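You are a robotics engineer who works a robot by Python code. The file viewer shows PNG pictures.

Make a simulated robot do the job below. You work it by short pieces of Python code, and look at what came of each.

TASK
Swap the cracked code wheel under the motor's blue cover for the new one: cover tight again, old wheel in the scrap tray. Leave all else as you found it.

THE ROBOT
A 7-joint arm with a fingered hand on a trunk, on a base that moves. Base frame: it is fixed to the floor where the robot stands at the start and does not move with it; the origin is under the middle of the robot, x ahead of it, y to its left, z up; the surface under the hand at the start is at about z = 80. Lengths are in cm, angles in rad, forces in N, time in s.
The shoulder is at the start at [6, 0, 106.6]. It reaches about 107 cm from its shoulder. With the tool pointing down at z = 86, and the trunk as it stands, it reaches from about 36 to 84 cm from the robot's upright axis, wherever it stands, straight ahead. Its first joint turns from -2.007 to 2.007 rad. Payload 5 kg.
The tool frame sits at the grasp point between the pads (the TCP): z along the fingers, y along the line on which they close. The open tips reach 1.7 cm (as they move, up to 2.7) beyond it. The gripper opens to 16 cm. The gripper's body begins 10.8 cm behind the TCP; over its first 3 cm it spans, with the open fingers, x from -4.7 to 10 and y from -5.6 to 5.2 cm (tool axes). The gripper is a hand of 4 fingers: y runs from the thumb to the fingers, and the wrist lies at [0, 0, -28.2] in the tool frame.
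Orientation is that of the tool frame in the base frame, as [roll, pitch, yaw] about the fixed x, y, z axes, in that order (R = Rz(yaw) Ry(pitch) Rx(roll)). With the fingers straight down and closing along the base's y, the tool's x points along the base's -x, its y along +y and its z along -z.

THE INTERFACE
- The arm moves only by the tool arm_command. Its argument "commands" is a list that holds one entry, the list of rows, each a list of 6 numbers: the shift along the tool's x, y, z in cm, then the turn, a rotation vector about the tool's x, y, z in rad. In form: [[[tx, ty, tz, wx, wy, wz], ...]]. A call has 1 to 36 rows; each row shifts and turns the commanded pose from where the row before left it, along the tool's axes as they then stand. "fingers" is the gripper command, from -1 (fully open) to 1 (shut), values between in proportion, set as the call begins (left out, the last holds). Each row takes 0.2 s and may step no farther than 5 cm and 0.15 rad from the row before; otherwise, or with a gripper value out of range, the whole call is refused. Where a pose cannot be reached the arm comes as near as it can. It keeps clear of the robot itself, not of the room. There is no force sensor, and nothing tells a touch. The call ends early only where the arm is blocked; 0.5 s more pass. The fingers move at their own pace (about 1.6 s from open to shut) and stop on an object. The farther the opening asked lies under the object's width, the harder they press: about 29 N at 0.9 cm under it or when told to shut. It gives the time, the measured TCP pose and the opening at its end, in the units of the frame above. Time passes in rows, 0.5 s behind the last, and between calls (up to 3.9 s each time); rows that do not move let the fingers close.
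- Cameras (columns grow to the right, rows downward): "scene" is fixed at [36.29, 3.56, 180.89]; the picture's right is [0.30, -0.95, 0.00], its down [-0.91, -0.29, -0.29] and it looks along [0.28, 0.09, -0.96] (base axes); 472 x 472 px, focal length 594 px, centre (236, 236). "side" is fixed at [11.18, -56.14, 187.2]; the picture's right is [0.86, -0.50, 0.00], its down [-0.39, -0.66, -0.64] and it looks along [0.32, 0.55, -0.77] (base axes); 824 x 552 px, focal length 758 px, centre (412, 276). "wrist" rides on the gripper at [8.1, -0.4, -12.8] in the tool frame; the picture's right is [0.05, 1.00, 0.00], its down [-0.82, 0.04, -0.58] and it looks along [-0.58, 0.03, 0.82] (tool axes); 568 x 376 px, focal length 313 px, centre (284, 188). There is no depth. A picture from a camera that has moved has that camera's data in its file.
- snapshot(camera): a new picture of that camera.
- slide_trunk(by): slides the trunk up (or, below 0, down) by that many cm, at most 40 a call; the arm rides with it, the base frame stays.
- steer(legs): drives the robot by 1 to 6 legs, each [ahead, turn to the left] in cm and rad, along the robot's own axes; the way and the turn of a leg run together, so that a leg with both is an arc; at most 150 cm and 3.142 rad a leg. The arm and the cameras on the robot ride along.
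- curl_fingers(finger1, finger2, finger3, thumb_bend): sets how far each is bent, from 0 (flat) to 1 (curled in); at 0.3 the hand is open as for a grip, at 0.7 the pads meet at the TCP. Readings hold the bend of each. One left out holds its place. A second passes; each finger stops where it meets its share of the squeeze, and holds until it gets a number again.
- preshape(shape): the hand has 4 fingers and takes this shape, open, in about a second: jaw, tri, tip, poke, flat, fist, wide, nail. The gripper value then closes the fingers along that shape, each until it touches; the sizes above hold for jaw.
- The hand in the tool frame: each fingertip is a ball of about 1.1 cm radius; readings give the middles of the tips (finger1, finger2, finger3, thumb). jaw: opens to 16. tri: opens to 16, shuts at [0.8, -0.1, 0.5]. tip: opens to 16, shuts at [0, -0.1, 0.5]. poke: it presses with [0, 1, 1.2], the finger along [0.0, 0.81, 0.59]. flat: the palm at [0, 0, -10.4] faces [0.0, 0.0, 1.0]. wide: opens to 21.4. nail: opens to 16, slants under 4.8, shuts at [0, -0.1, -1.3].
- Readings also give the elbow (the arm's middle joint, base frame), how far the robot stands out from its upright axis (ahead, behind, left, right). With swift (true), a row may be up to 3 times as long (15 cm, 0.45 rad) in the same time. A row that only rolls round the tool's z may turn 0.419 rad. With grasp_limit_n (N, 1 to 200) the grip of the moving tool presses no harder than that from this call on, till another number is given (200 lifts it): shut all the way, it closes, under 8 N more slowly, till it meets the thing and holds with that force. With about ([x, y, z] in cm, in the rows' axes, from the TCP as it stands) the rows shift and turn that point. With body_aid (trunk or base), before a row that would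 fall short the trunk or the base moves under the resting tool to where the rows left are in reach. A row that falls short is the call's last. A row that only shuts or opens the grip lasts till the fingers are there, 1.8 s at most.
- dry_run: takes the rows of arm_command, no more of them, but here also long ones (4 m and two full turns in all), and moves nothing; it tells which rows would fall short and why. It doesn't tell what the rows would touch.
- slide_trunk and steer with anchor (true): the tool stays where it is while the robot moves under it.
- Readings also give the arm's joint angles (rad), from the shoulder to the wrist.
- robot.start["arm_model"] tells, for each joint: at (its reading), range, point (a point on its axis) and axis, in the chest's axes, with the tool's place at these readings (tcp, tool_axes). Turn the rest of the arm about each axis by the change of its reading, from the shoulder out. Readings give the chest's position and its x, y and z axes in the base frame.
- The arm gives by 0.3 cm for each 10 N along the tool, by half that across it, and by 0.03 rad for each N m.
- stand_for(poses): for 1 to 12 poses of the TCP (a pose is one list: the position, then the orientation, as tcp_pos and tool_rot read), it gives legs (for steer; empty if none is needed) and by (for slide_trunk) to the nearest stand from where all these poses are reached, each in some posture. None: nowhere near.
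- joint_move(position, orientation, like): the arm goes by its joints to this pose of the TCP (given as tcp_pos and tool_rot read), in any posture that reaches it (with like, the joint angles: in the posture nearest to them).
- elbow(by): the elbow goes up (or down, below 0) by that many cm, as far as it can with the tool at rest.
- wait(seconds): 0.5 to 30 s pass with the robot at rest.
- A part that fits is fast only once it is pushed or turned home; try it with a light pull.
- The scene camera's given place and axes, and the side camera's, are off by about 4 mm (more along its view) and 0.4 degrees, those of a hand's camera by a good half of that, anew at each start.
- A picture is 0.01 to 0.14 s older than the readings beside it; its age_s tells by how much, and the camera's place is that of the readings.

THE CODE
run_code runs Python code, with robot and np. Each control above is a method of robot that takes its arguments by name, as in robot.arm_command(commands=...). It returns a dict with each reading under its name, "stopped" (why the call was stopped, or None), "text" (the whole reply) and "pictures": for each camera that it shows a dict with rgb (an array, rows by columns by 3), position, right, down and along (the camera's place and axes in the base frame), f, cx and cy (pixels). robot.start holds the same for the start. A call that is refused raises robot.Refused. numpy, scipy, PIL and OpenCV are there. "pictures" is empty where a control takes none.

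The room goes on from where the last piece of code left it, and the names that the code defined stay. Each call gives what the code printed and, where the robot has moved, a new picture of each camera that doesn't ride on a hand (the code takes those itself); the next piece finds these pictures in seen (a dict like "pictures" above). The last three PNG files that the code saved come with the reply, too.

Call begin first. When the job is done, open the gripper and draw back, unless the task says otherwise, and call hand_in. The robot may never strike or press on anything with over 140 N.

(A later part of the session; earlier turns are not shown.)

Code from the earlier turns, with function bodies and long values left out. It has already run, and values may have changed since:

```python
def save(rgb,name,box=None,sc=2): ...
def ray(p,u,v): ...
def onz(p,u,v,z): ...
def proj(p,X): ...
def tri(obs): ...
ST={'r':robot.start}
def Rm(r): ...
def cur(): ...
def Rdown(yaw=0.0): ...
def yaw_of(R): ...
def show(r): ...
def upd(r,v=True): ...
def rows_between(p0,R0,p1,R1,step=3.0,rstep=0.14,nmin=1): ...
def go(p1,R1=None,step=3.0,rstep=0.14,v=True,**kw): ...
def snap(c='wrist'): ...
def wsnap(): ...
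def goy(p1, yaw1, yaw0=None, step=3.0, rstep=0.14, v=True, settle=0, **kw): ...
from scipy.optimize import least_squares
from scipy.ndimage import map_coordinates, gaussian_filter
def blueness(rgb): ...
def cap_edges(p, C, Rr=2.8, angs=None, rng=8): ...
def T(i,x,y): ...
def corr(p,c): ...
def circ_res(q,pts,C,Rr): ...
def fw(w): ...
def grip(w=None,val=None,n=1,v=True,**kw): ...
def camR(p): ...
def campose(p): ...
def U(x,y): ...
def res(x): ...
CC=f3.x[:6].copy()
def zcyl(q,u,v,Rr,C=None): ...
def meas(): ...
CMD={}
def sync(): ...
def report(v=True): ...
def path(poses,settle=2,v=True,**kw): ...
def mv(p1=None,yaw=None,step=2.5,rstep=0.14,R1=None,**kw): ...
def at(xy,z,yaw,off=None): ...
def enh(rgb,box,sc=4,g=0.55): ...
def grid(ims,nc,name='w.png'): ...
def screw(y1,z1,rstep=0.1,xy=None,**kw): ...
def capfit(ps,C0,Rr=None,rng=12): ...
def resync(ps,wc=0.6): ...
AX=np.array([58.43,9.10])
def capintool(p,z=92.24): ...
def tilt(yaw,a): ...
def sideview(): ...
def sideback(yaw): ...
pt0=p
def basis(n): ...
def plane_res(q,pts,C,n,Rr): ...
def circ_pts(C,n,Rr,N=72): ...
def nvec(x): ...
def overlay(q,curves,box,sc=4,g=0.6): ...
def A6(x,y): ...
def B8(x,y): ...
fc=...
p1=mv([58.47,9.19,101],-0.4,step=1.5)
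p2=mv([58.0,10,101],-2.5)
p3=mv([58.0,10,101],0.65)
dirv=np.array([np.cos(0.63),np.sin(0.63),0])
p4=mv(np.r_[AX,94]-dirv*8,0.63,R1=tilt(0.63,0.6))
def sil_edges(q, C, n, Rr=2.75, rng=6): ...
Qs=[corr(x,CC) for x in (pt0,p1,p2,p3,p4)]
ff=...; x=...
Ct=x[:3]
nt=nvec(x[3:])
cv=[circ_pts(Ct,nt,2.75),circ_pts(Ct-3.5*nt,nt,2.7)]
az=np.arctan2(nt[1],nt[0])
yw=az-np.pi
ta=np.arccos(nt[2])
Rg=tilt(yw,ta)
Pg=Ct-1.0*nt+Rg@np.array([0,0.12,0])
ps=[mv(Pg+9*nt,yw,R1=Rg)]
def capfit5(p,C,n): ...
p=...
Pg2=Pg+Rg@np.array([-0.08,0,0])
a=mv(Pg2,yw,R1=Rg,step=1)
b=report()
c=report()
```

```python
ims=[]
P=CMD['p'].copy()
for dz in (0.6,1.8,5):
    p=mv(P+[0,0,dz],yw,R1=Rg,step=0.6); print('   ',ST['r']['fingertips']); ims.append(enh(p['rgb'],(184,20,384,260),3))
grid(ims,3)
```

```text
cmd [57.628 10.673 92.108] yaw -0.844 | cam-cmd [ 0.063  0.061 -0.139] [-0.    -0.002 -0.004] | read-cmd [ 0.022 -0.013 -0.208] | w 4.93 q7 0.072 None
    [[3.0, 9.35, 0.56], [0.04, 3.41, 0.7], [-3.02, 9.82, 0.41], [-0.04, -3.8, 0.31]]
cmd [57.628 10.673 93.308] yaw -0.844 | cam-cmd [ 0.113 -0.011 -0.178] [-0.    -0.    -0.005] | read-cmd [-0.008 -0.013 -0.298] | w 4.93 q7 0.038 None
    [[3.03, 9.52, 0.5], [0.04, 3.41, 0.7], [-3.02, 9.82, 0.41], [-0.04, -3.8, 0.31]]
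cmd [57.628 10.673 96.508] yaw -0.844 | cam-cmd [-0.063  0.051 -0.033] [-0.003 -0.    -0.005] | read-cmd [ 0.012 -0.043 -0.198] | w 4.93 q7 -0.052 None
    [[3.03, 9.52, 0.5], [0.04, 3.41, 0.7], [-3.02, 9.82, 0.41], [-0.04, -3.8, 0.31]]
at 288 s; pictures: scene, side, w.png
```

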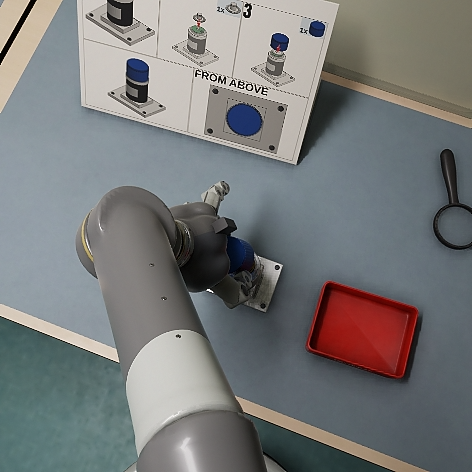

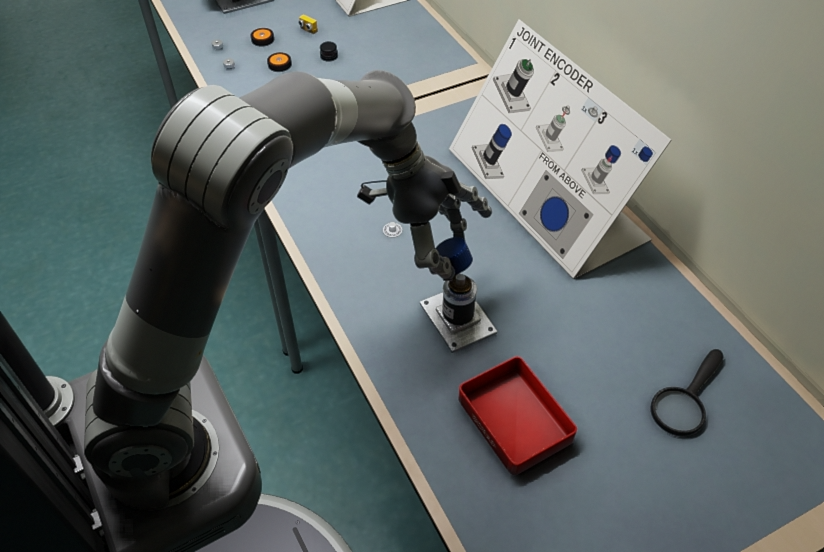

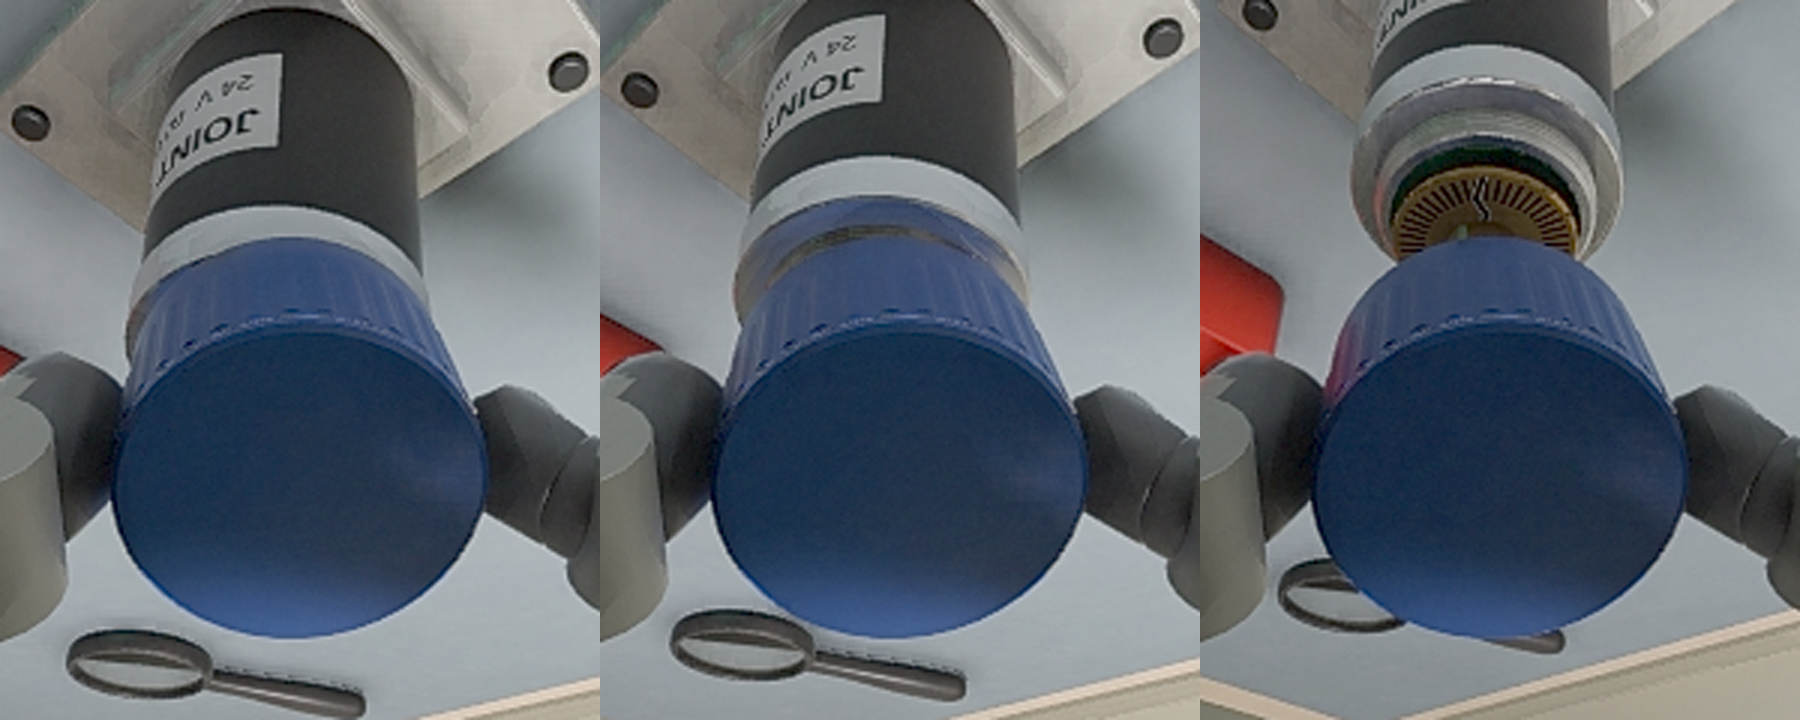

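```python
mv(CMD['p']+[0,0,4],yw,R1=Rg,step=1.5,v=False)
mv([62,16,101],-0.4,step=1.5,rstep=0.08,v=False)
PARK=np.array([68,22.])
mv([*PARK,95],0,step=1.5,rstep=0.08,v=False)
p=mv([*PARK,84],0,step=1.5)
def heldcap(p,C=(0,-0.12,-1.0),n=(0,0,-1),H=3.5):
    # fits the pose in the tool frame from the top rim, plus the bottom rim's near arc
    pm,Rq=campose(p); q=corr(p,CC)
    Cw=pm+Rq@np.array(C); nw=Rq@np.array(n,float)
    e=sil_edges(q,Cw,nw,rng=8)
    f=least_squares(lambda x:plane_res(q,e,x,nw,2.75),Cw,loss='soft_l1',f_scale=0.3)
    return Rq.T@(f.x-pm),f.x,nw
ct,cw,nw=heldcap(p); print(ct,cw)
grid([overlay(corr(p,CC),[circ_pts(cw,nw,2.75),circ_pts(cw-3.5*nw,nw,2.7)],(134,20,434,280),4)],1)
```

```text
cmd [68. 22. 84.] yaw 0.000 | cam-cmd [ 0.112 -0.099 -0.049] [-0.    -0.003 -0.003] | read-cmd [ 0.03  0.04 -0.14] | w 4.78 q7 -1.162 None
[-0.274  0.086 -0.773] [68.384 21.986 84.725]
at 296 s; pictures: scene, side, w.png
```

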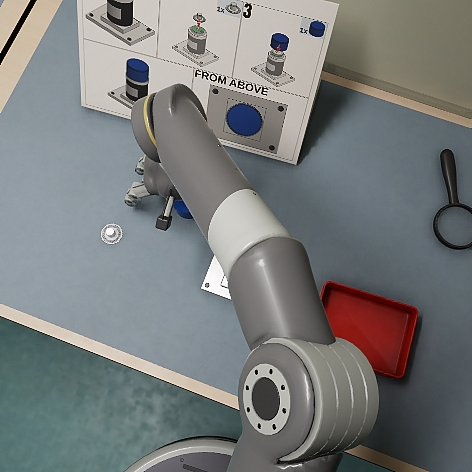

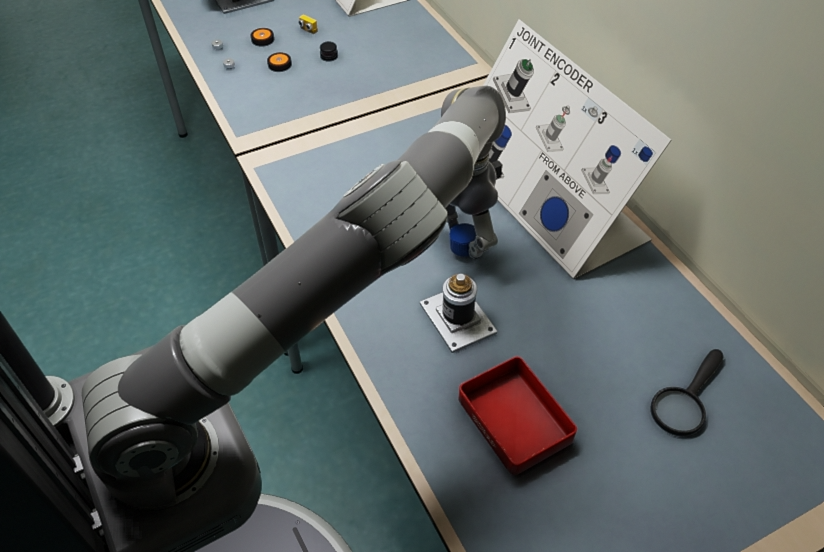

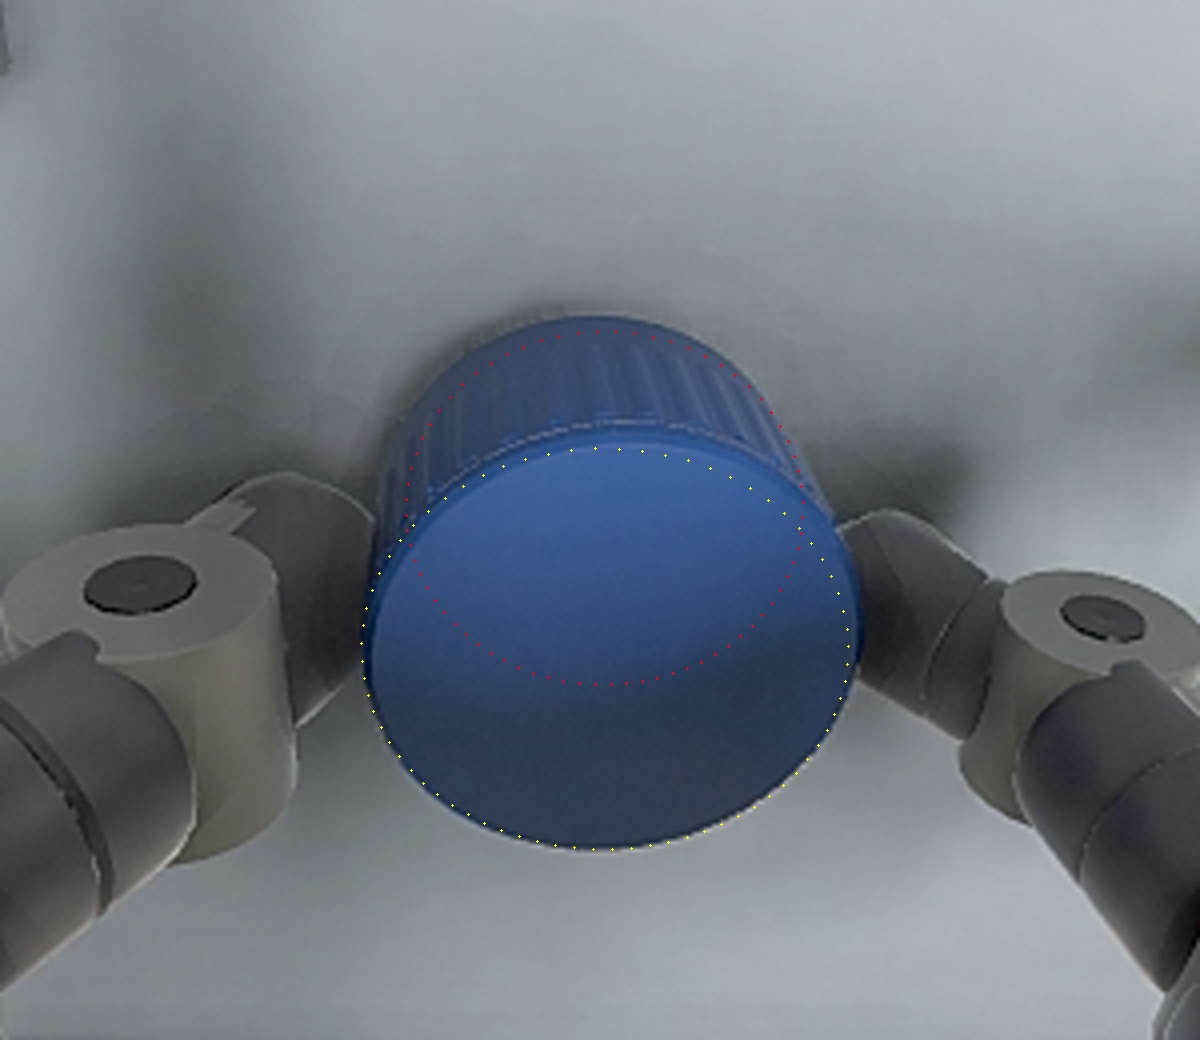

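```python
ims=[]
for z in (83.0,82.7,82.5,82.35):
    p=mv([*PARK,z],0,step=0.5); print('    ',ST['r']['fingertips'],ST['r']['elbow']); ims.append(enh(p['rgb'],(184,70,384,260),3))
grid(ims,2)
```

```text
cmd [68. 22. 83.] yaw 0.000 | cam-cmd [ 0.1    0.037 -0.034] [-0.001 -0.004 -0.001] | read-cmd [ 0.25  0.01 -0.21] | w 4.78 q7 -1.152 None
     [[3.03, 9.52, 0.5], [-0.02, 3.49, 0.62], [-3.02, 9.82, 0.41], [-0.02, -3.76, 0.42]] [40.12, -2.44, 125.06]
cmd [68.  22.  82.7] yaw 0.000 | cam-cmd [ 0.116 -0.057 -0.053] [ 0.002 -0.005 -0.002] | read-cmd [ 0.13 -0.04 -0.22] | w 4.82 q7 -1.148 None
     [[3.03, 9.52, 0.5], [-0.02, 3.49, 0.62], [-3.02, 9.82, 0.41], [-0.02, -3.76, 0.42]] [40.18, -2.45, 124.95]
cmd [68.  22.  82.5] yaw 0.000 | cam-cmd [0.16  0.043 0.05 ] [ 0.003 -0.006 -0.001] | read-cmd [0.25 0.13 0.  ] | w 4.83 q7 -1.148 None
     [[3.03, 9.52, 0.5], [-0.02, 3.49, 0.62], [-3.02, 9.82, 0.41], [-0.02, -3.76, 0.42]] [40.23, -2.55, 124.98]
cmd [68.   22.   82.35] yaw 0.000 | cam-cmd [0.234 0.057 0.139] [ 0.003 -0.007 -0.003] | read-cmd [0.23 0.12 0.07] | w 4.9 q7 -1.148 None
     [[3.03, 9.52, 0.5], [-0.07, 3.38, 0.57], [-3.02, 9.82, 0.41], [-0.02, -3.76, 0.42]] [40.07, -2.15, 125.12]
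at 299 s; pictures: scene, side, w.png
```

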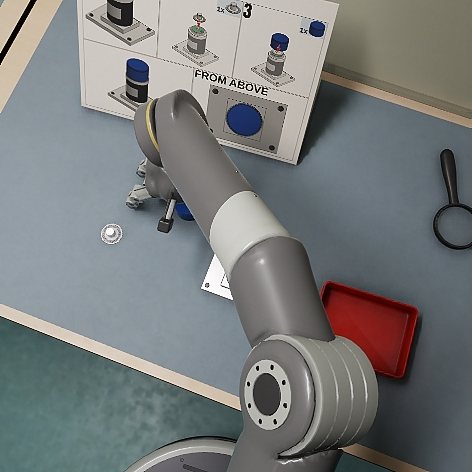

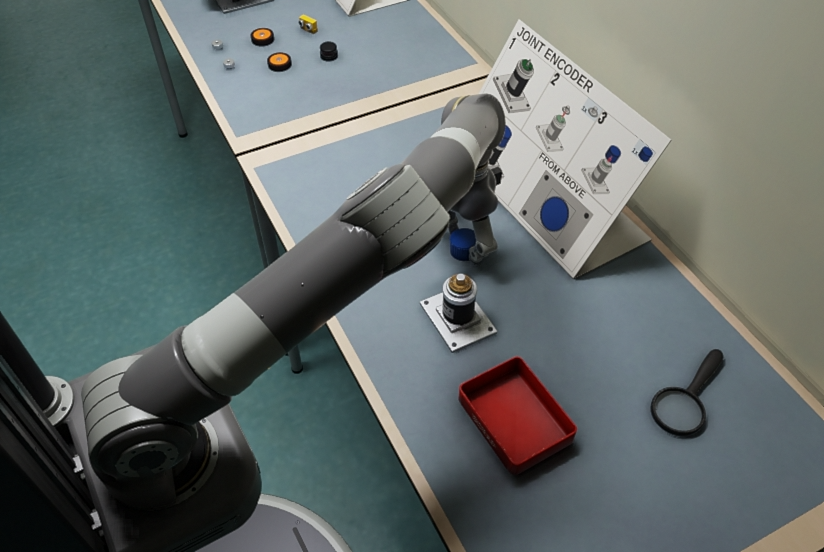

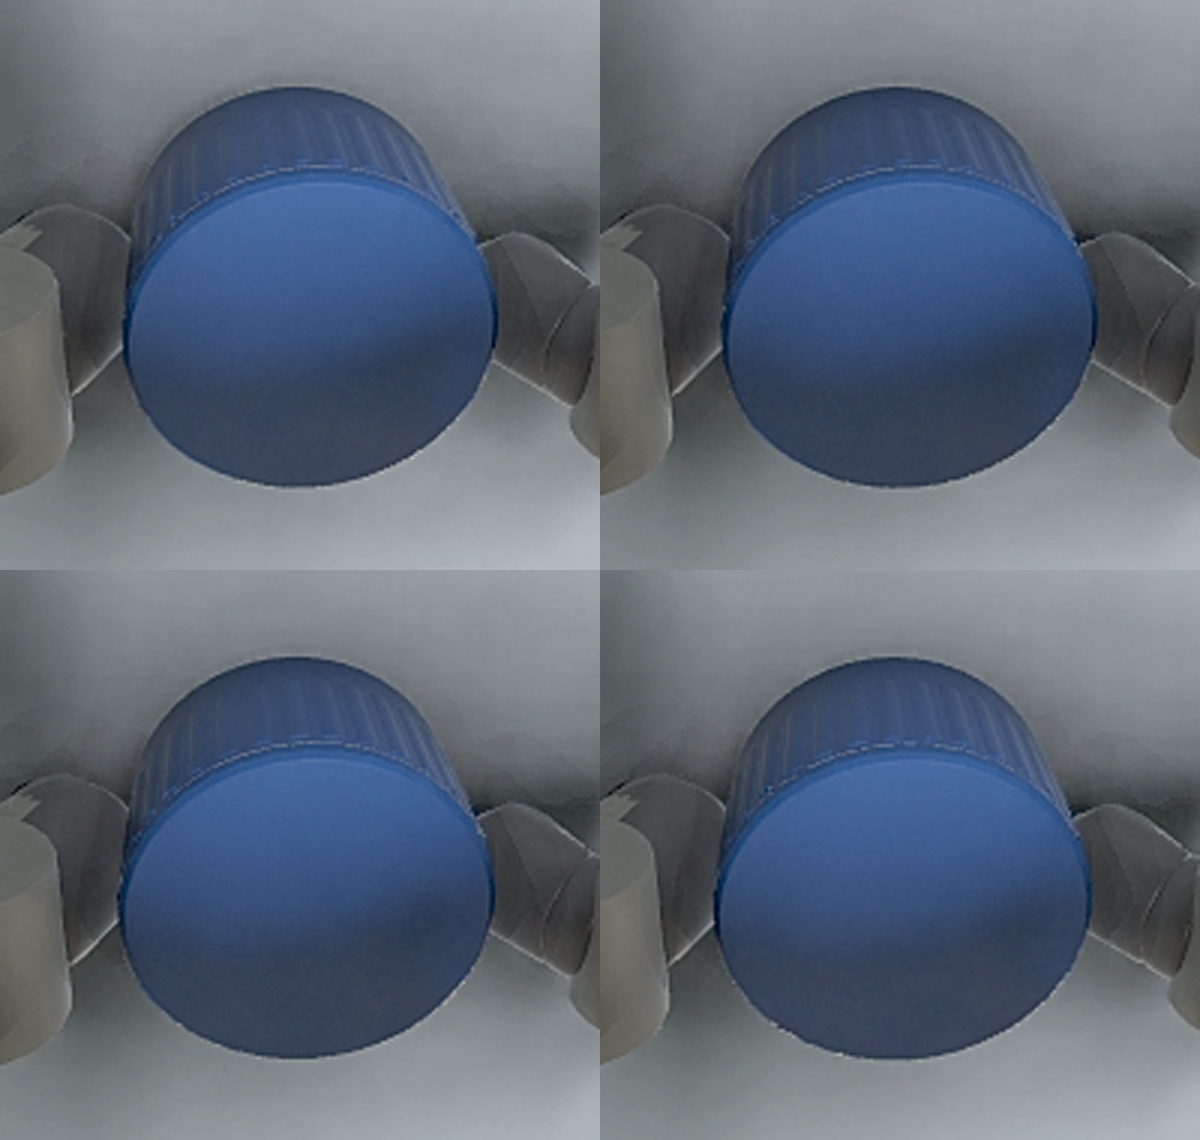

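```python
mv([*PARK,82.5],0,v=False)
grip(6.0,n=3); a=report()
grip(8.5,n=3,v=False); b=report()
c=mv([*PARK,90],0,step=1.5)
mv([*PARK,100],0,v=False)
mv([*AX,100],0,v=False)
grip(5,n=2,v=False)
WV=[]
WV.append(mv([*AX,95],0))
grid([enh(x['rgb'],(184,40,384,260),3) for x in (a,b,c)],3,'a.png')
grid([enh(WV[0]['rgb'],(214,70,354,210),8,0.7)],1,'b.png')
```

```text
t 301.5 pos [68.13, 22.05, 82.3] yaw -0.003 zax [ 0.004  0.003 -1.   ] w 5.95 stop None
   q [0.154, 1.016, 0.853, 1.346, -1.161, 1.328, -1.147] bend [0.01, 0.55, 0.03, 0.55] 
   tips [[3.07, 12.42, -1.44], [-0.02, 4.02, 0.65], [-2.99, 12.44, -1.38], [0.07, -4.28, 0.33]]
cmd [68.  22.  82.5] yaw 0.000 | cam-cmd [ 0.098  0.168 -0.103] [ 0.003 -0.004 -0.   ] | read-cmd [ 0.13  0.05 -0.2 ] | w 5.95 q7 -1.147 None
cmd [68.  22.  82.5] yaw 0.000 | cam-cmd [ 0.098  0.167 -0.103] [ 0.003 -0.004 -0.   ] | read-cmd [ 0.13  0.05 -0.2 ] | w 8.41 q7 -1.147 None
cmd [68. 22. 90.] yaw 0.000 | cam-cmd [ 0.139  0.085 -0.1  ] [ 0.002 -0.003 -0.001] | read-cmd [ 0.12 -0.02 -0.11] | w 8.41 q7 -1.239 None
cmd [58.43  9.1  95.  ] yaw 0.000 | cam-cmd [ 0.056  0.063 -0.176] [ 0.001 -0.004 -0.001] | read-cmd [ 0.16  0.16 -0.23] | w 5.01 q7 -1.312 None
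at 310 s; pictures: scene, side, a.png, b.png
```

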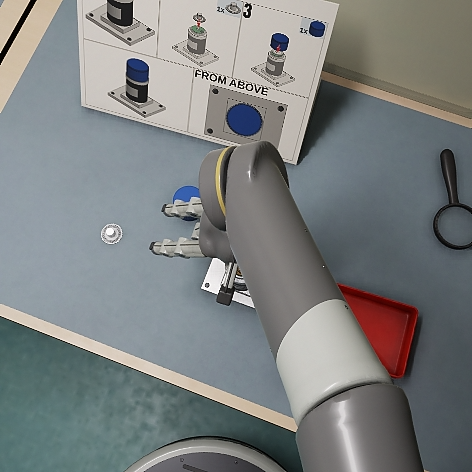

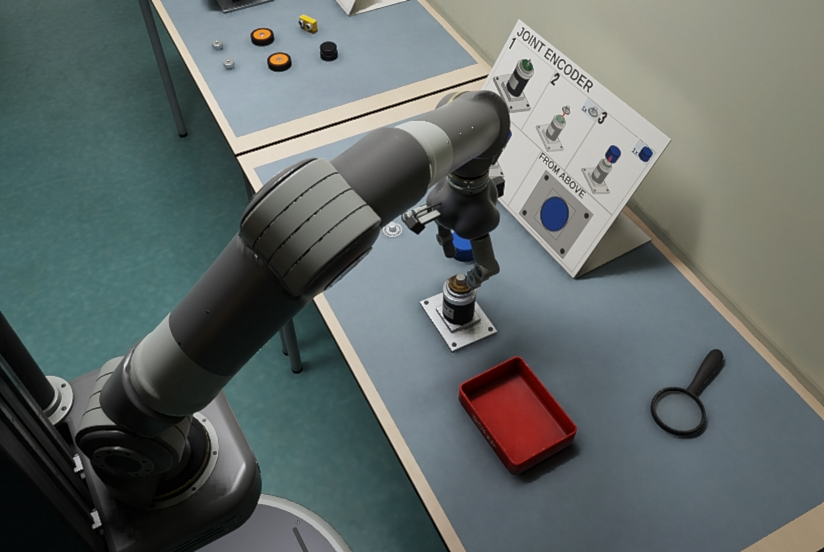

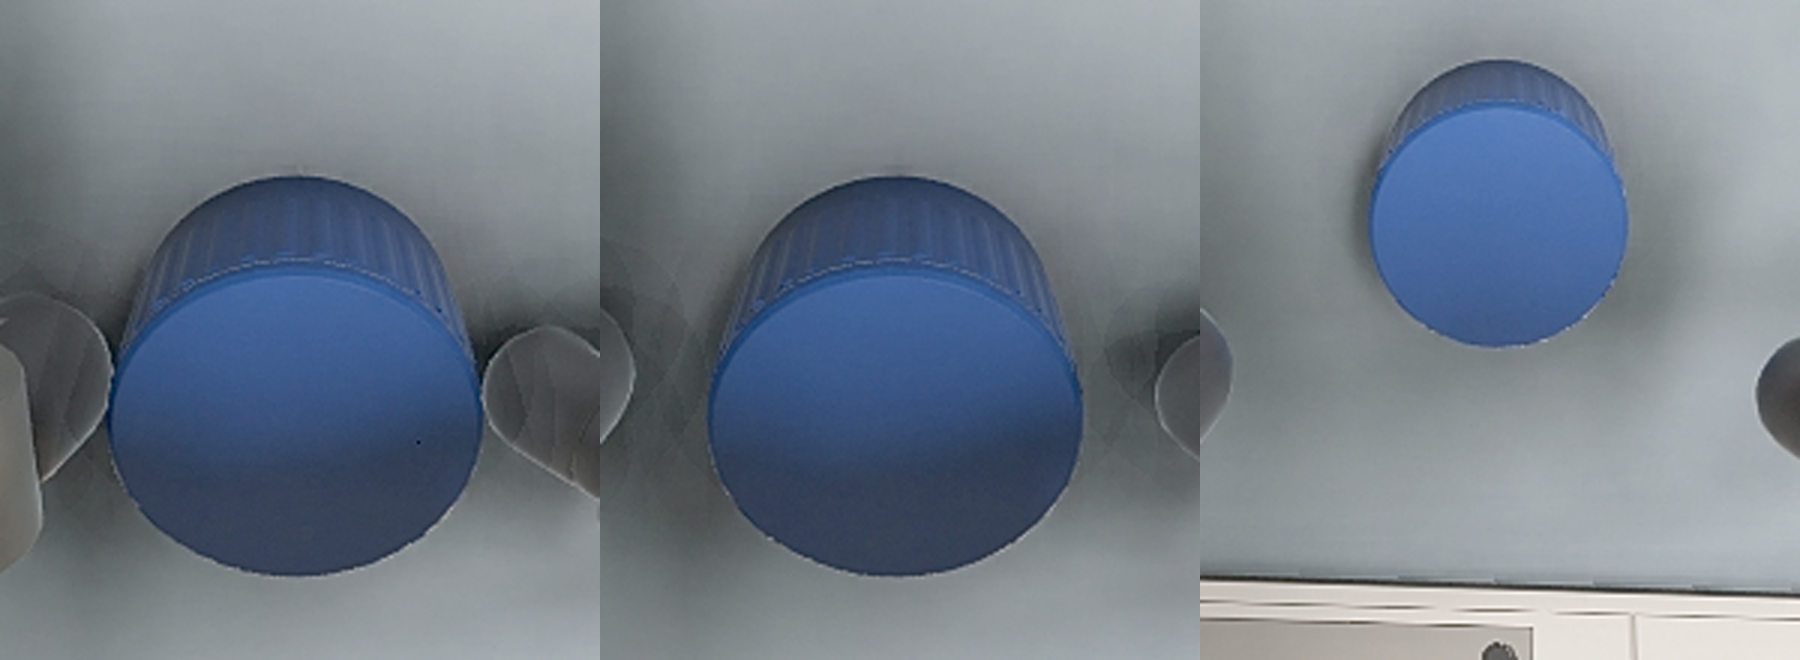

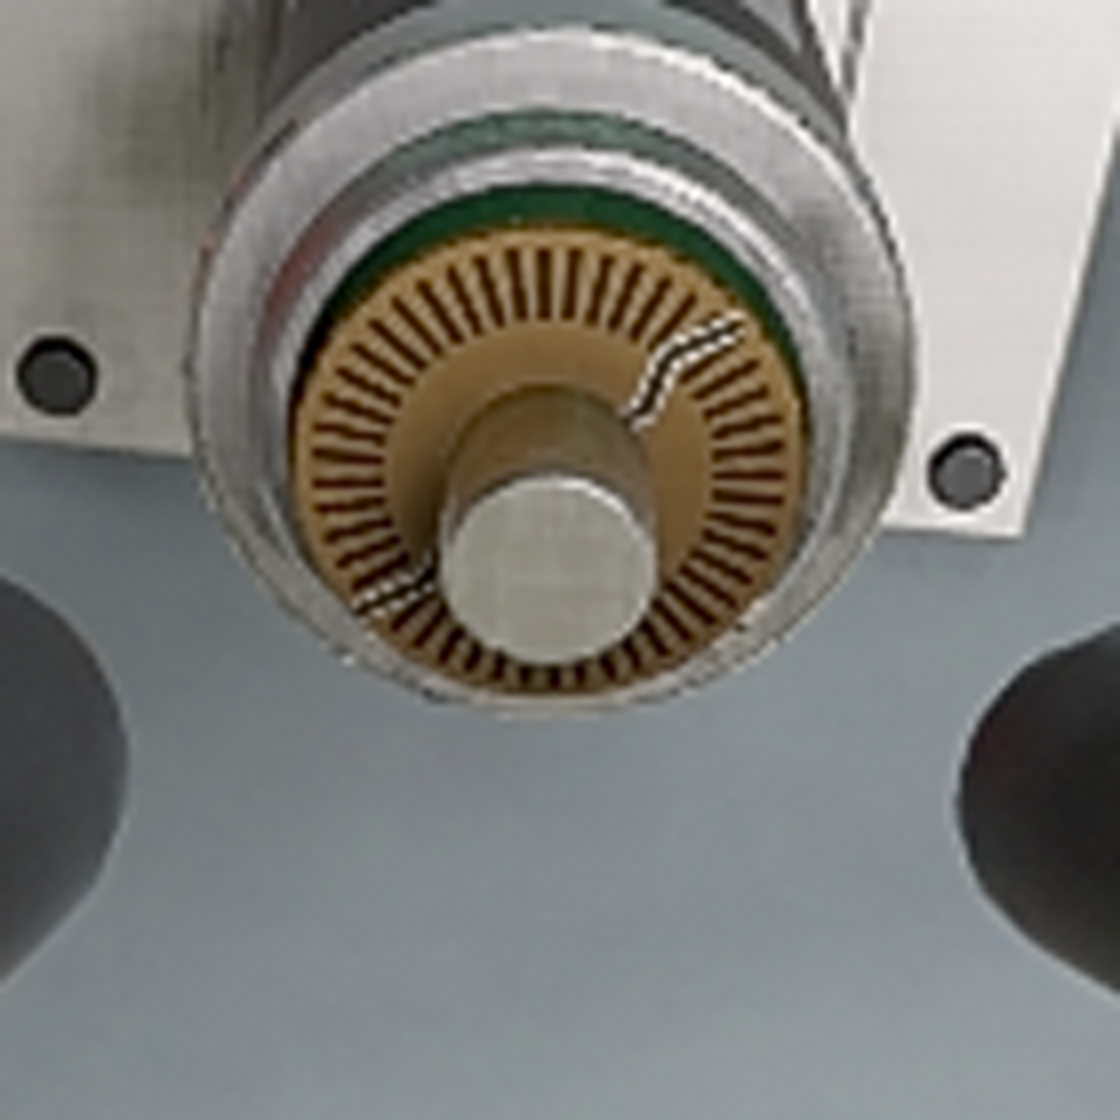

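```python
mv([*AX,101],0,v=False)
r=upd(robot.elbow(by=10)); print(r['elbow']); report()
grip(12,n=2,v=False)
mv([58.4,20,102],-1.57,v=False)
REF6=mv([58.4,16,94],-1.57,R1=tilt(-1.57,0.6))
REF9=mv([58.4,12,89.5],-1.57,R1=tilt(-1.57,0.9))
grid([enh(REF6['rgb'],(224,90,344,210),8,0.7),enh(REF9['rgb'],(224,130,344,250),8,0.7)],2,'a.png')
```

```text
t 313.1 pos [58.41, 9.14, 100.79] yaw -0.003 zax [ 0.004  0.003 -1.   ] w 5.01 stop None
   q [0.328, 0.375, 0.627, 1.691, -0.62, 1.356, -1.59] bend [0.01, 0.58, 0.01, 0.57] 
   tips [[3.02, 12.42, -1.41], [-0.01, 3.48, 0.72], [-3.1, 12.56, -1.55], [-0.01, -3.89, 0.42]]
[22.86, -3.14, 141.44]
cmd [ 58.43   9.1  101.  ] yaw 0.000 | cam-cmd [-0.047  0.012 -0.151] [ 0.001 -0.004 -0.001] | read-cmd [-0.02  0.04 -0.21] | w 5.01 q7 -1.59 None
cmd [58.4 16.  94. ] yaw -1.570 | cam-cmd [ 0.027 -0.068  0.005] [-0.001 -0.004 -0.007] | read-cmd [ 0.03  0.12 -0.11] | w 11.79 q7 0.312 None
cmd [58.4 12.  89.5] yaw -1.570 | cam-cmd [ 0.077  0.01  -0.173] [-0.004 -0.006 -0.005] | read-cmd [ 0.03 -0.11 -0.27] | w 11.79 q7 0.367 None
at 321 s; pictures: scene, side, a.png
```

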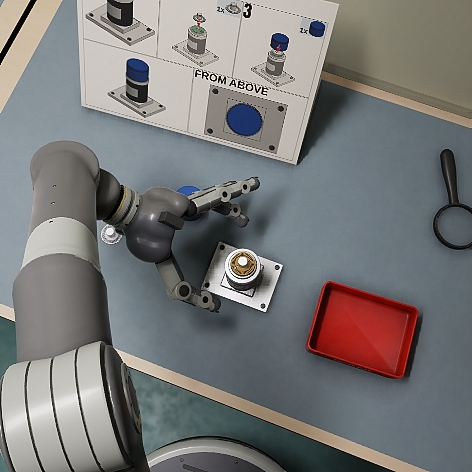

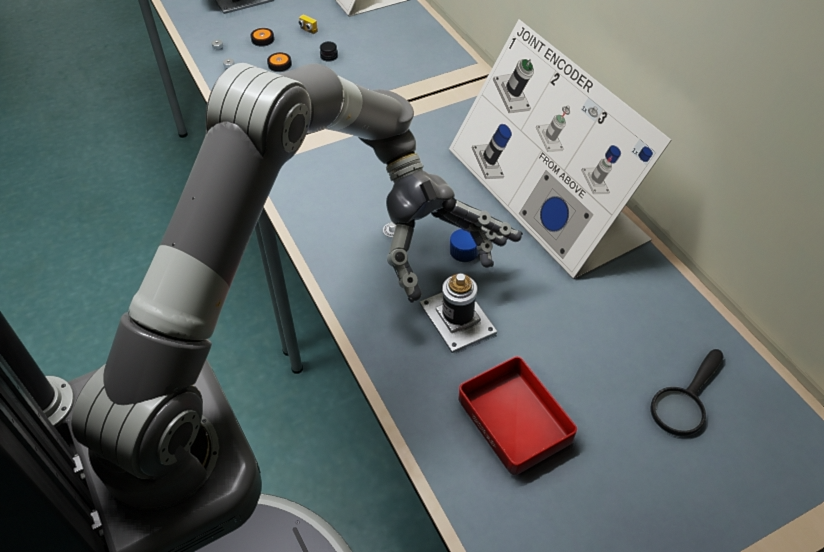

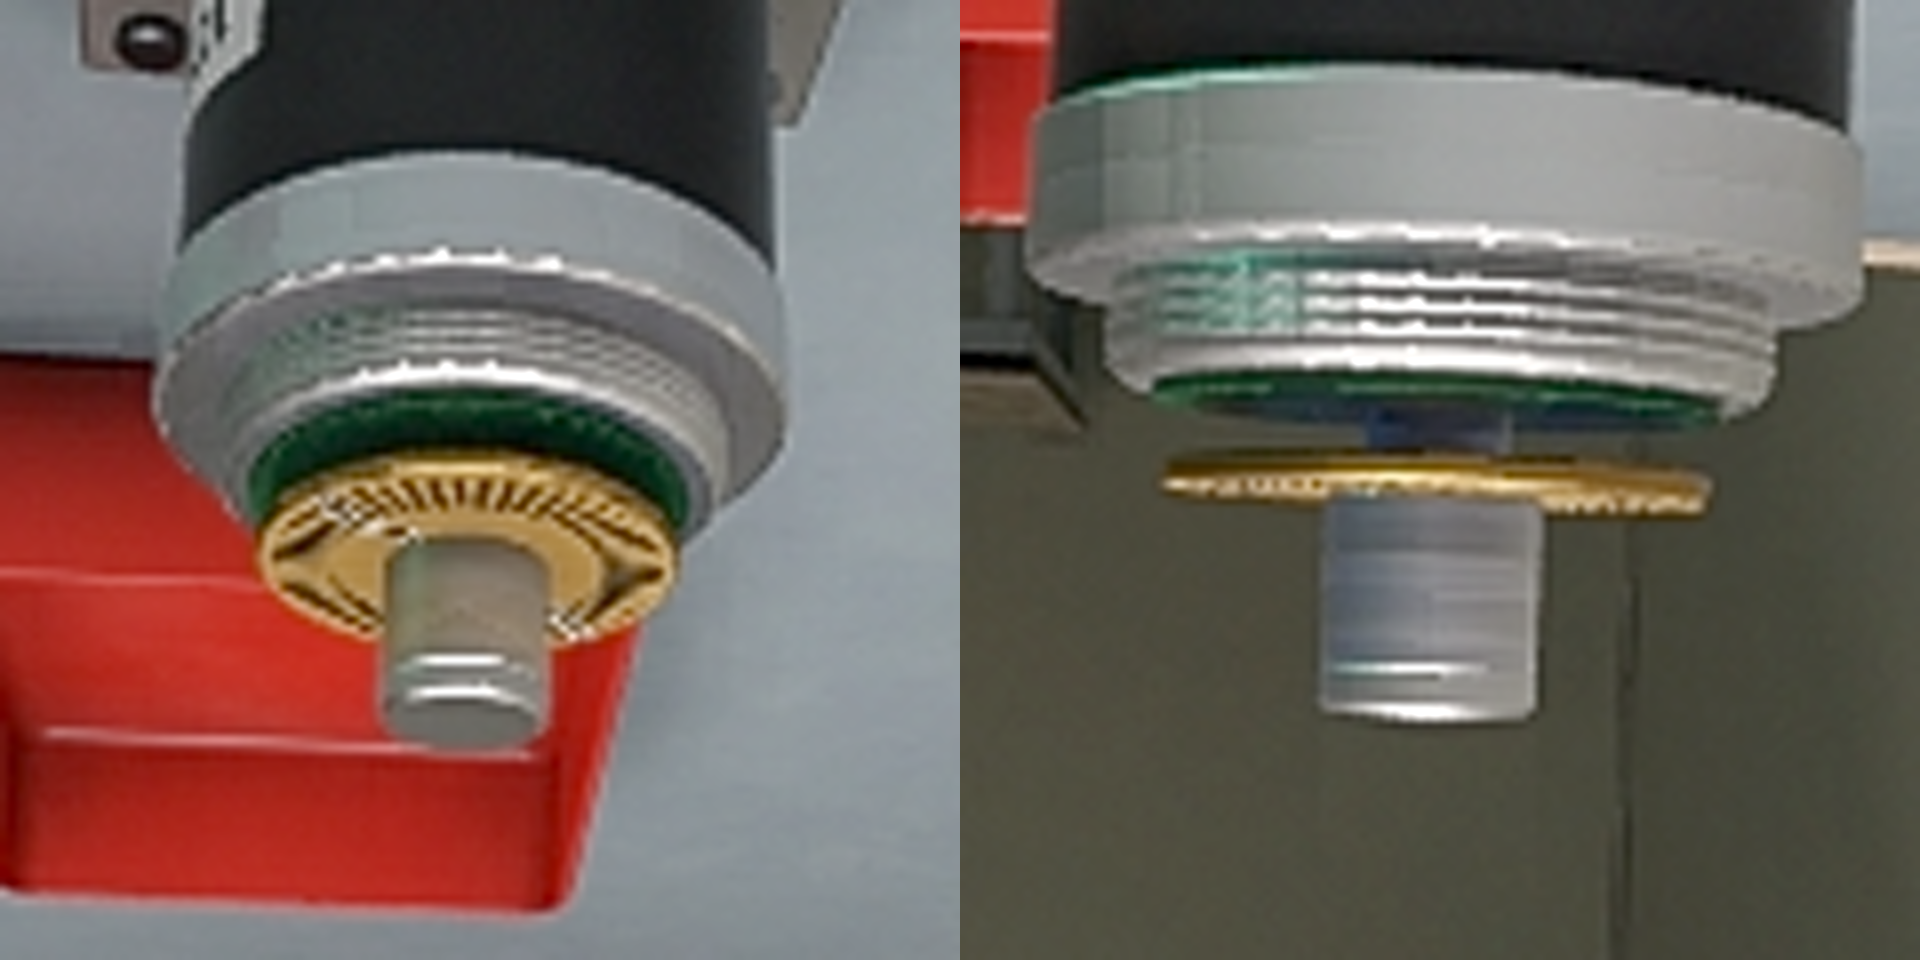

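```python
q=corr(REF9,CC)
def onplane(q,u,v,P0,n):
    o,d=ray(q,u,v); return o+d*((P0-o)@n)/(d@n)
nn=np.r_[AX-q['position'][:2],0]; nn/=np.linalg.norm(nn); print(q['position'])
def F(x,y): return (224+(x-960)/8,130+y/8)
for name,a,b in [('hub top',(1320,710),(1535,716)),('disc',(1160,482),(1714,500)),('shoulder',(1366,430),(1511,435)),('pcb',(1150,397),(1724,417)),('neck',(1106,345),(1778,375)),('collar top',(1028,262),(1865,298))]:
    A=onplane(q,*F(*a),np.r_[AX,0],nn);B=onplane(q,*F(*b),np.r_[AX,0],nn); print(name,(A+B)/2,'dia %.2f'%np.linalg.norm(A-B))
for name,a,Rr in [('collar bot',(1450,67),2.85),('collar top',(1445,243),2.8),('neck top',(1440,362),2.25),('pcb top',(1440,388),1.95),('disc bot',(1440,452),1.9),('disc top',(1440,476),1.9),('hub bot',(1432,500),0.75),('hub line',(1430,672),0.75),('hub top',(1428,718),0.72)]:
    print(name,zcyl(q,*F(*a),Rr))
mv([58.4,16,94],-1.57,R1=tilt(-1.57,0.6),v=False)
mv([58.4,18,102],-1.57,v=False)
ps=[mv([*AX,100],0)]
```

```text
[58.161 26.663 90.817]
hub top [58.562  9.102 91.591] dia 1.50
disc [58.573  9.102 90.037] dia 3.89
shoulder [58.566  9.102 89.625] dia 1.02
pcb [58.551  9.102 89.446] dia 4.04
neck [58.574  9.102 89.113] dia 4.74
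collar top [58.587  9.102 88.545] dia 5.91
collar bot [58.488 11.949 87.642]
collar top [58.498 11.899 88.687]
neck top [58.507 11.349 89.343]
pcb top [58.52  11.048 89.478]
disc bot [58.536 10.997 89.875]
disc top [58.542 10.997 90.026]
hub bot [58.522  9.844 90.131]
hub line [58.552  9.84  91.284]
hub top [58.55   9.81  91.593]
cmd [ 58.43   9.1  100.  ] yaw 0.000 | cam-cmd [ 0.096 -0.08  -0.233] [-0.001 -0.003 -0.002] | read-cmd [ 0.03  0.11 -0.27] | w 11.79 q7 -1.581 None
at 326 s; pictures: scene, side
```

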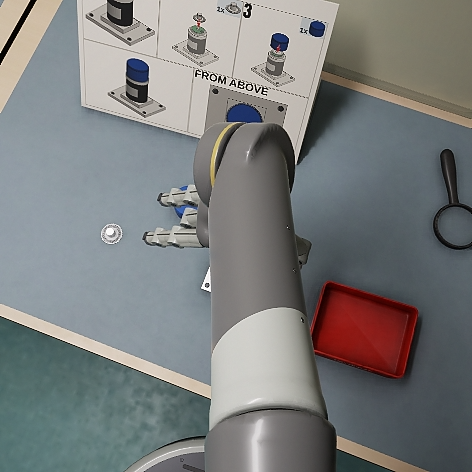

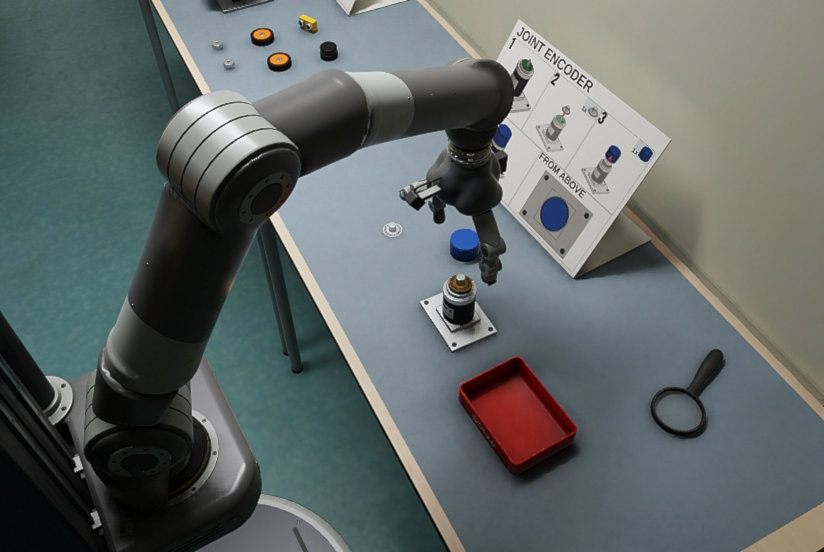

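```python
grip(3.6,n=3,v=False)
ps=ps+[mv([*AX,z],0) for z in (98,96,94)]
resync(ps+WV)
OFF=np.array([0,-0.13,0])
p=mv(at(AX,93,0),0,step=1)
def wheelcv(C,n=(0,0,1)):
    C=np.array(C,float);n=np.array(n,float)   # C: centre of the disc's top face
    return [circ_pts(C,n,1.9,48),circ_pts(C+1.55*n,n,0.75,24),circ_pts(C,n,0.75,24)]
cvw=wheelcv(np.r_[AX,90.05])+[circ_pts(np.r_[AX,88.55],[0,0,1],2.93)]
p2=mv(at(AX,92.2,0),0,step=1); print(ST['r']['fingertips'])
grid([overlay(corr(x,CC),cvw,(214,90,354,230),7,0.7) for x in (p,p2)],2)
```

```text
cmd [58.43  9.1  98.  ] yaw 0.000 | cam-cmd [-0.073  0.011 -0.32 ] [-0.002 -0.002 -0.004] | read-cmd [ 0.08  0.08 -0.33] | w 3.69 q7 -1.546 None
cmd [58.43  9.1  96.  ] yaw 0.000 | cam-cmd [-0.129 -0.051 -0.211] [-0.003 -0.003 -0.004] | read-cmd [-0.04  0.03 -0.22] | w 3.69 q7 -1.517 None
cmd [58.43  9.1  94.  ] yaw 0.000 | cam-cmd [ 0.018  0.099 -0.209] [-0.002 -0.002 -0.003] | read-cmd [ 0.14  0.15 -0.27] | w 3.69 q7 -1.485 None
resync [ 0.026  0.047 -0.244] [ 0.002 -0.003  0.003]
cmd [58.43  9.23 93.  ] yaw 0.000 | cam-cmd [ 0.054 -0.112 -0.099] [-0.003 -0.004 -0.005] | read-cmd [ 0.09 -0.03 -0.09] | w 3.69 q7 -1.471 None
cmd [58.43  9.23 92.2 ] yaw 0.000 | cam-cmd [-0.057 -0.043 -0.054] [-0.003 -0.004 -0.003] | read-cmd [-0.01  0.04 -0.12] | w 3.69 q7 -1.459 None
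[[3.02, 12.42, -1.41], [-0.02, 2.76, 0.6], [-2.92, 12.15, -1.22], [0.06, -3.09, 0.38]]
at 333 s; pictures: scene, side, w.png
```

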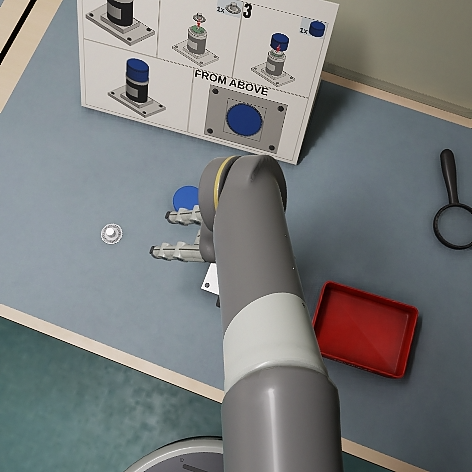

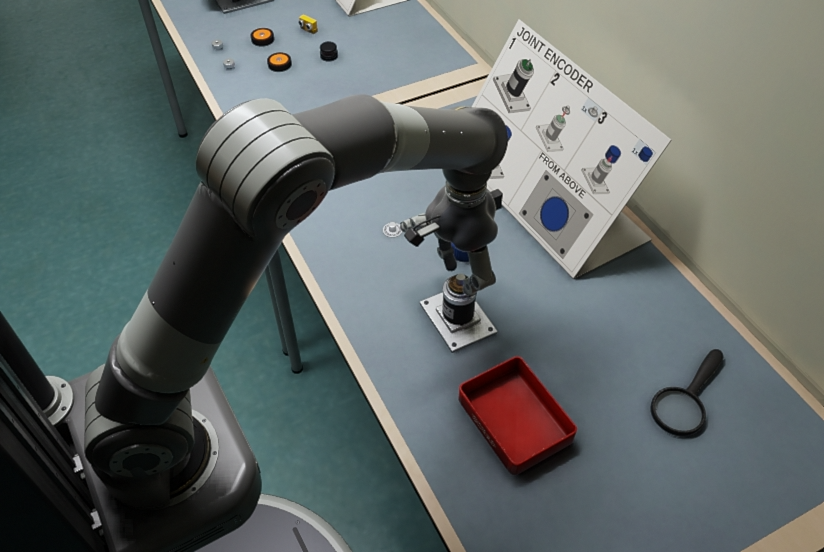

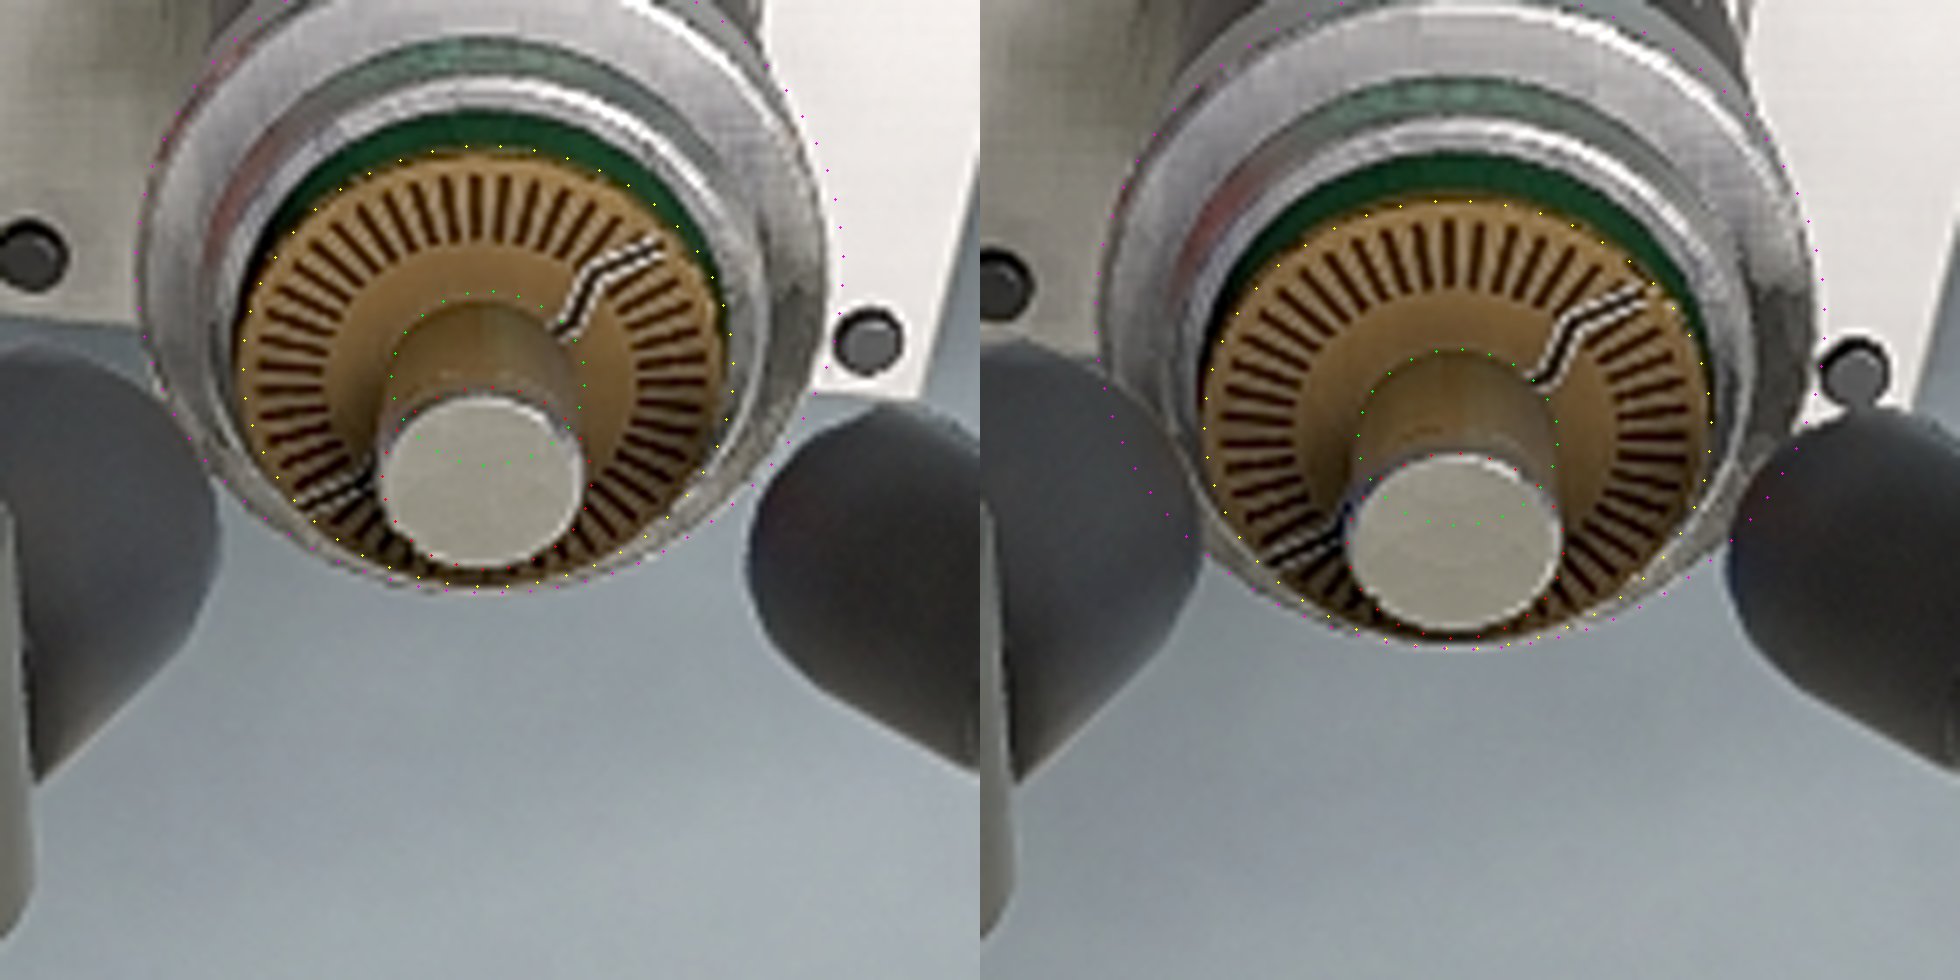

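```python
a=mv(at(AX,91.85,0),0,step=1)
grip(2.2,n=2,v=False,grasp_limit_n=18)
grip(val=1,n=5,grasp_limit_n=18)
b=report()
ims=[a,b]
for z in (92.05,92.25):
    ims.append(mv(at(AX,z,0),0)); print('   ',ST['r']['fingertips'])
grid([overlay(corr(x,CC),cvw,(214,90,354,230),5,0.7) for x in ims],2)
```

```text
cmd [58.43  9.23 91.85] yaw 0.000 | cam-cmd [-0.035  0.051  0.061] [-0.005 -0.004 -0.003] | read-cmd [ 0.   -0.03 -0.02] | w 3.69 q7 -1.454 None
t 336.5 pos [58.44, 9.24, 91.82] yaw -0.006 zax [ 0.004  0.007 -1.   ] w 1.48 stop None
   q [0.276, 0.475, 0.562, 1.796, -0.599, 1.115, -1.459] bend [0.22, 0.66, 0.22, 0.66] 
   tips [[2.98, 10.02, 0.31], [0.02, 1.89, 0.67], [-2.98, 10.08, 0.22], [-0.06, -1.92, 0.4]]
cmd [58.43  9.23 91.85] yaw 0.000 | cam-cmd [-0.029  0.053 -0.018] [ 0.005 -0.003 -0.003] | read-cmd [ 0.01  0.01 -0.03] | w 1.48 q7 -1.459 None
cmd [58.43  9.23 92.05] yaw 0.000 | cam-cmd [-0.021  0.057 -0.196] [ 0.003 -0.002 -0.003] | read-cmd [ 0.01  0.02 -0.21] | w 1.47 q7 -1.459 None
    [[3.04, 9.67, 0.34], [0.02, 1.89, 0.67], [-3.05, 9.79, 0.41], [-0.06, -1.92, 0.4]]
cmd [58.43  9.23 92.25] yaw 0.000 | cam-cmd [0.138 0.173 0.42 ] [-0.002 -0.007 -0.002] | read-cmd [0.17 0.19 0.28] | w 1.12 q7 -1.463 None
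    [[3.04, 9.67, 0.34], [-0.04, 0.89, 0.29], [-3.01, 9.73, 0.43], [-0.01, -1.08, 0.0]]
at 338 s; pictures: scene, side, w.png
```

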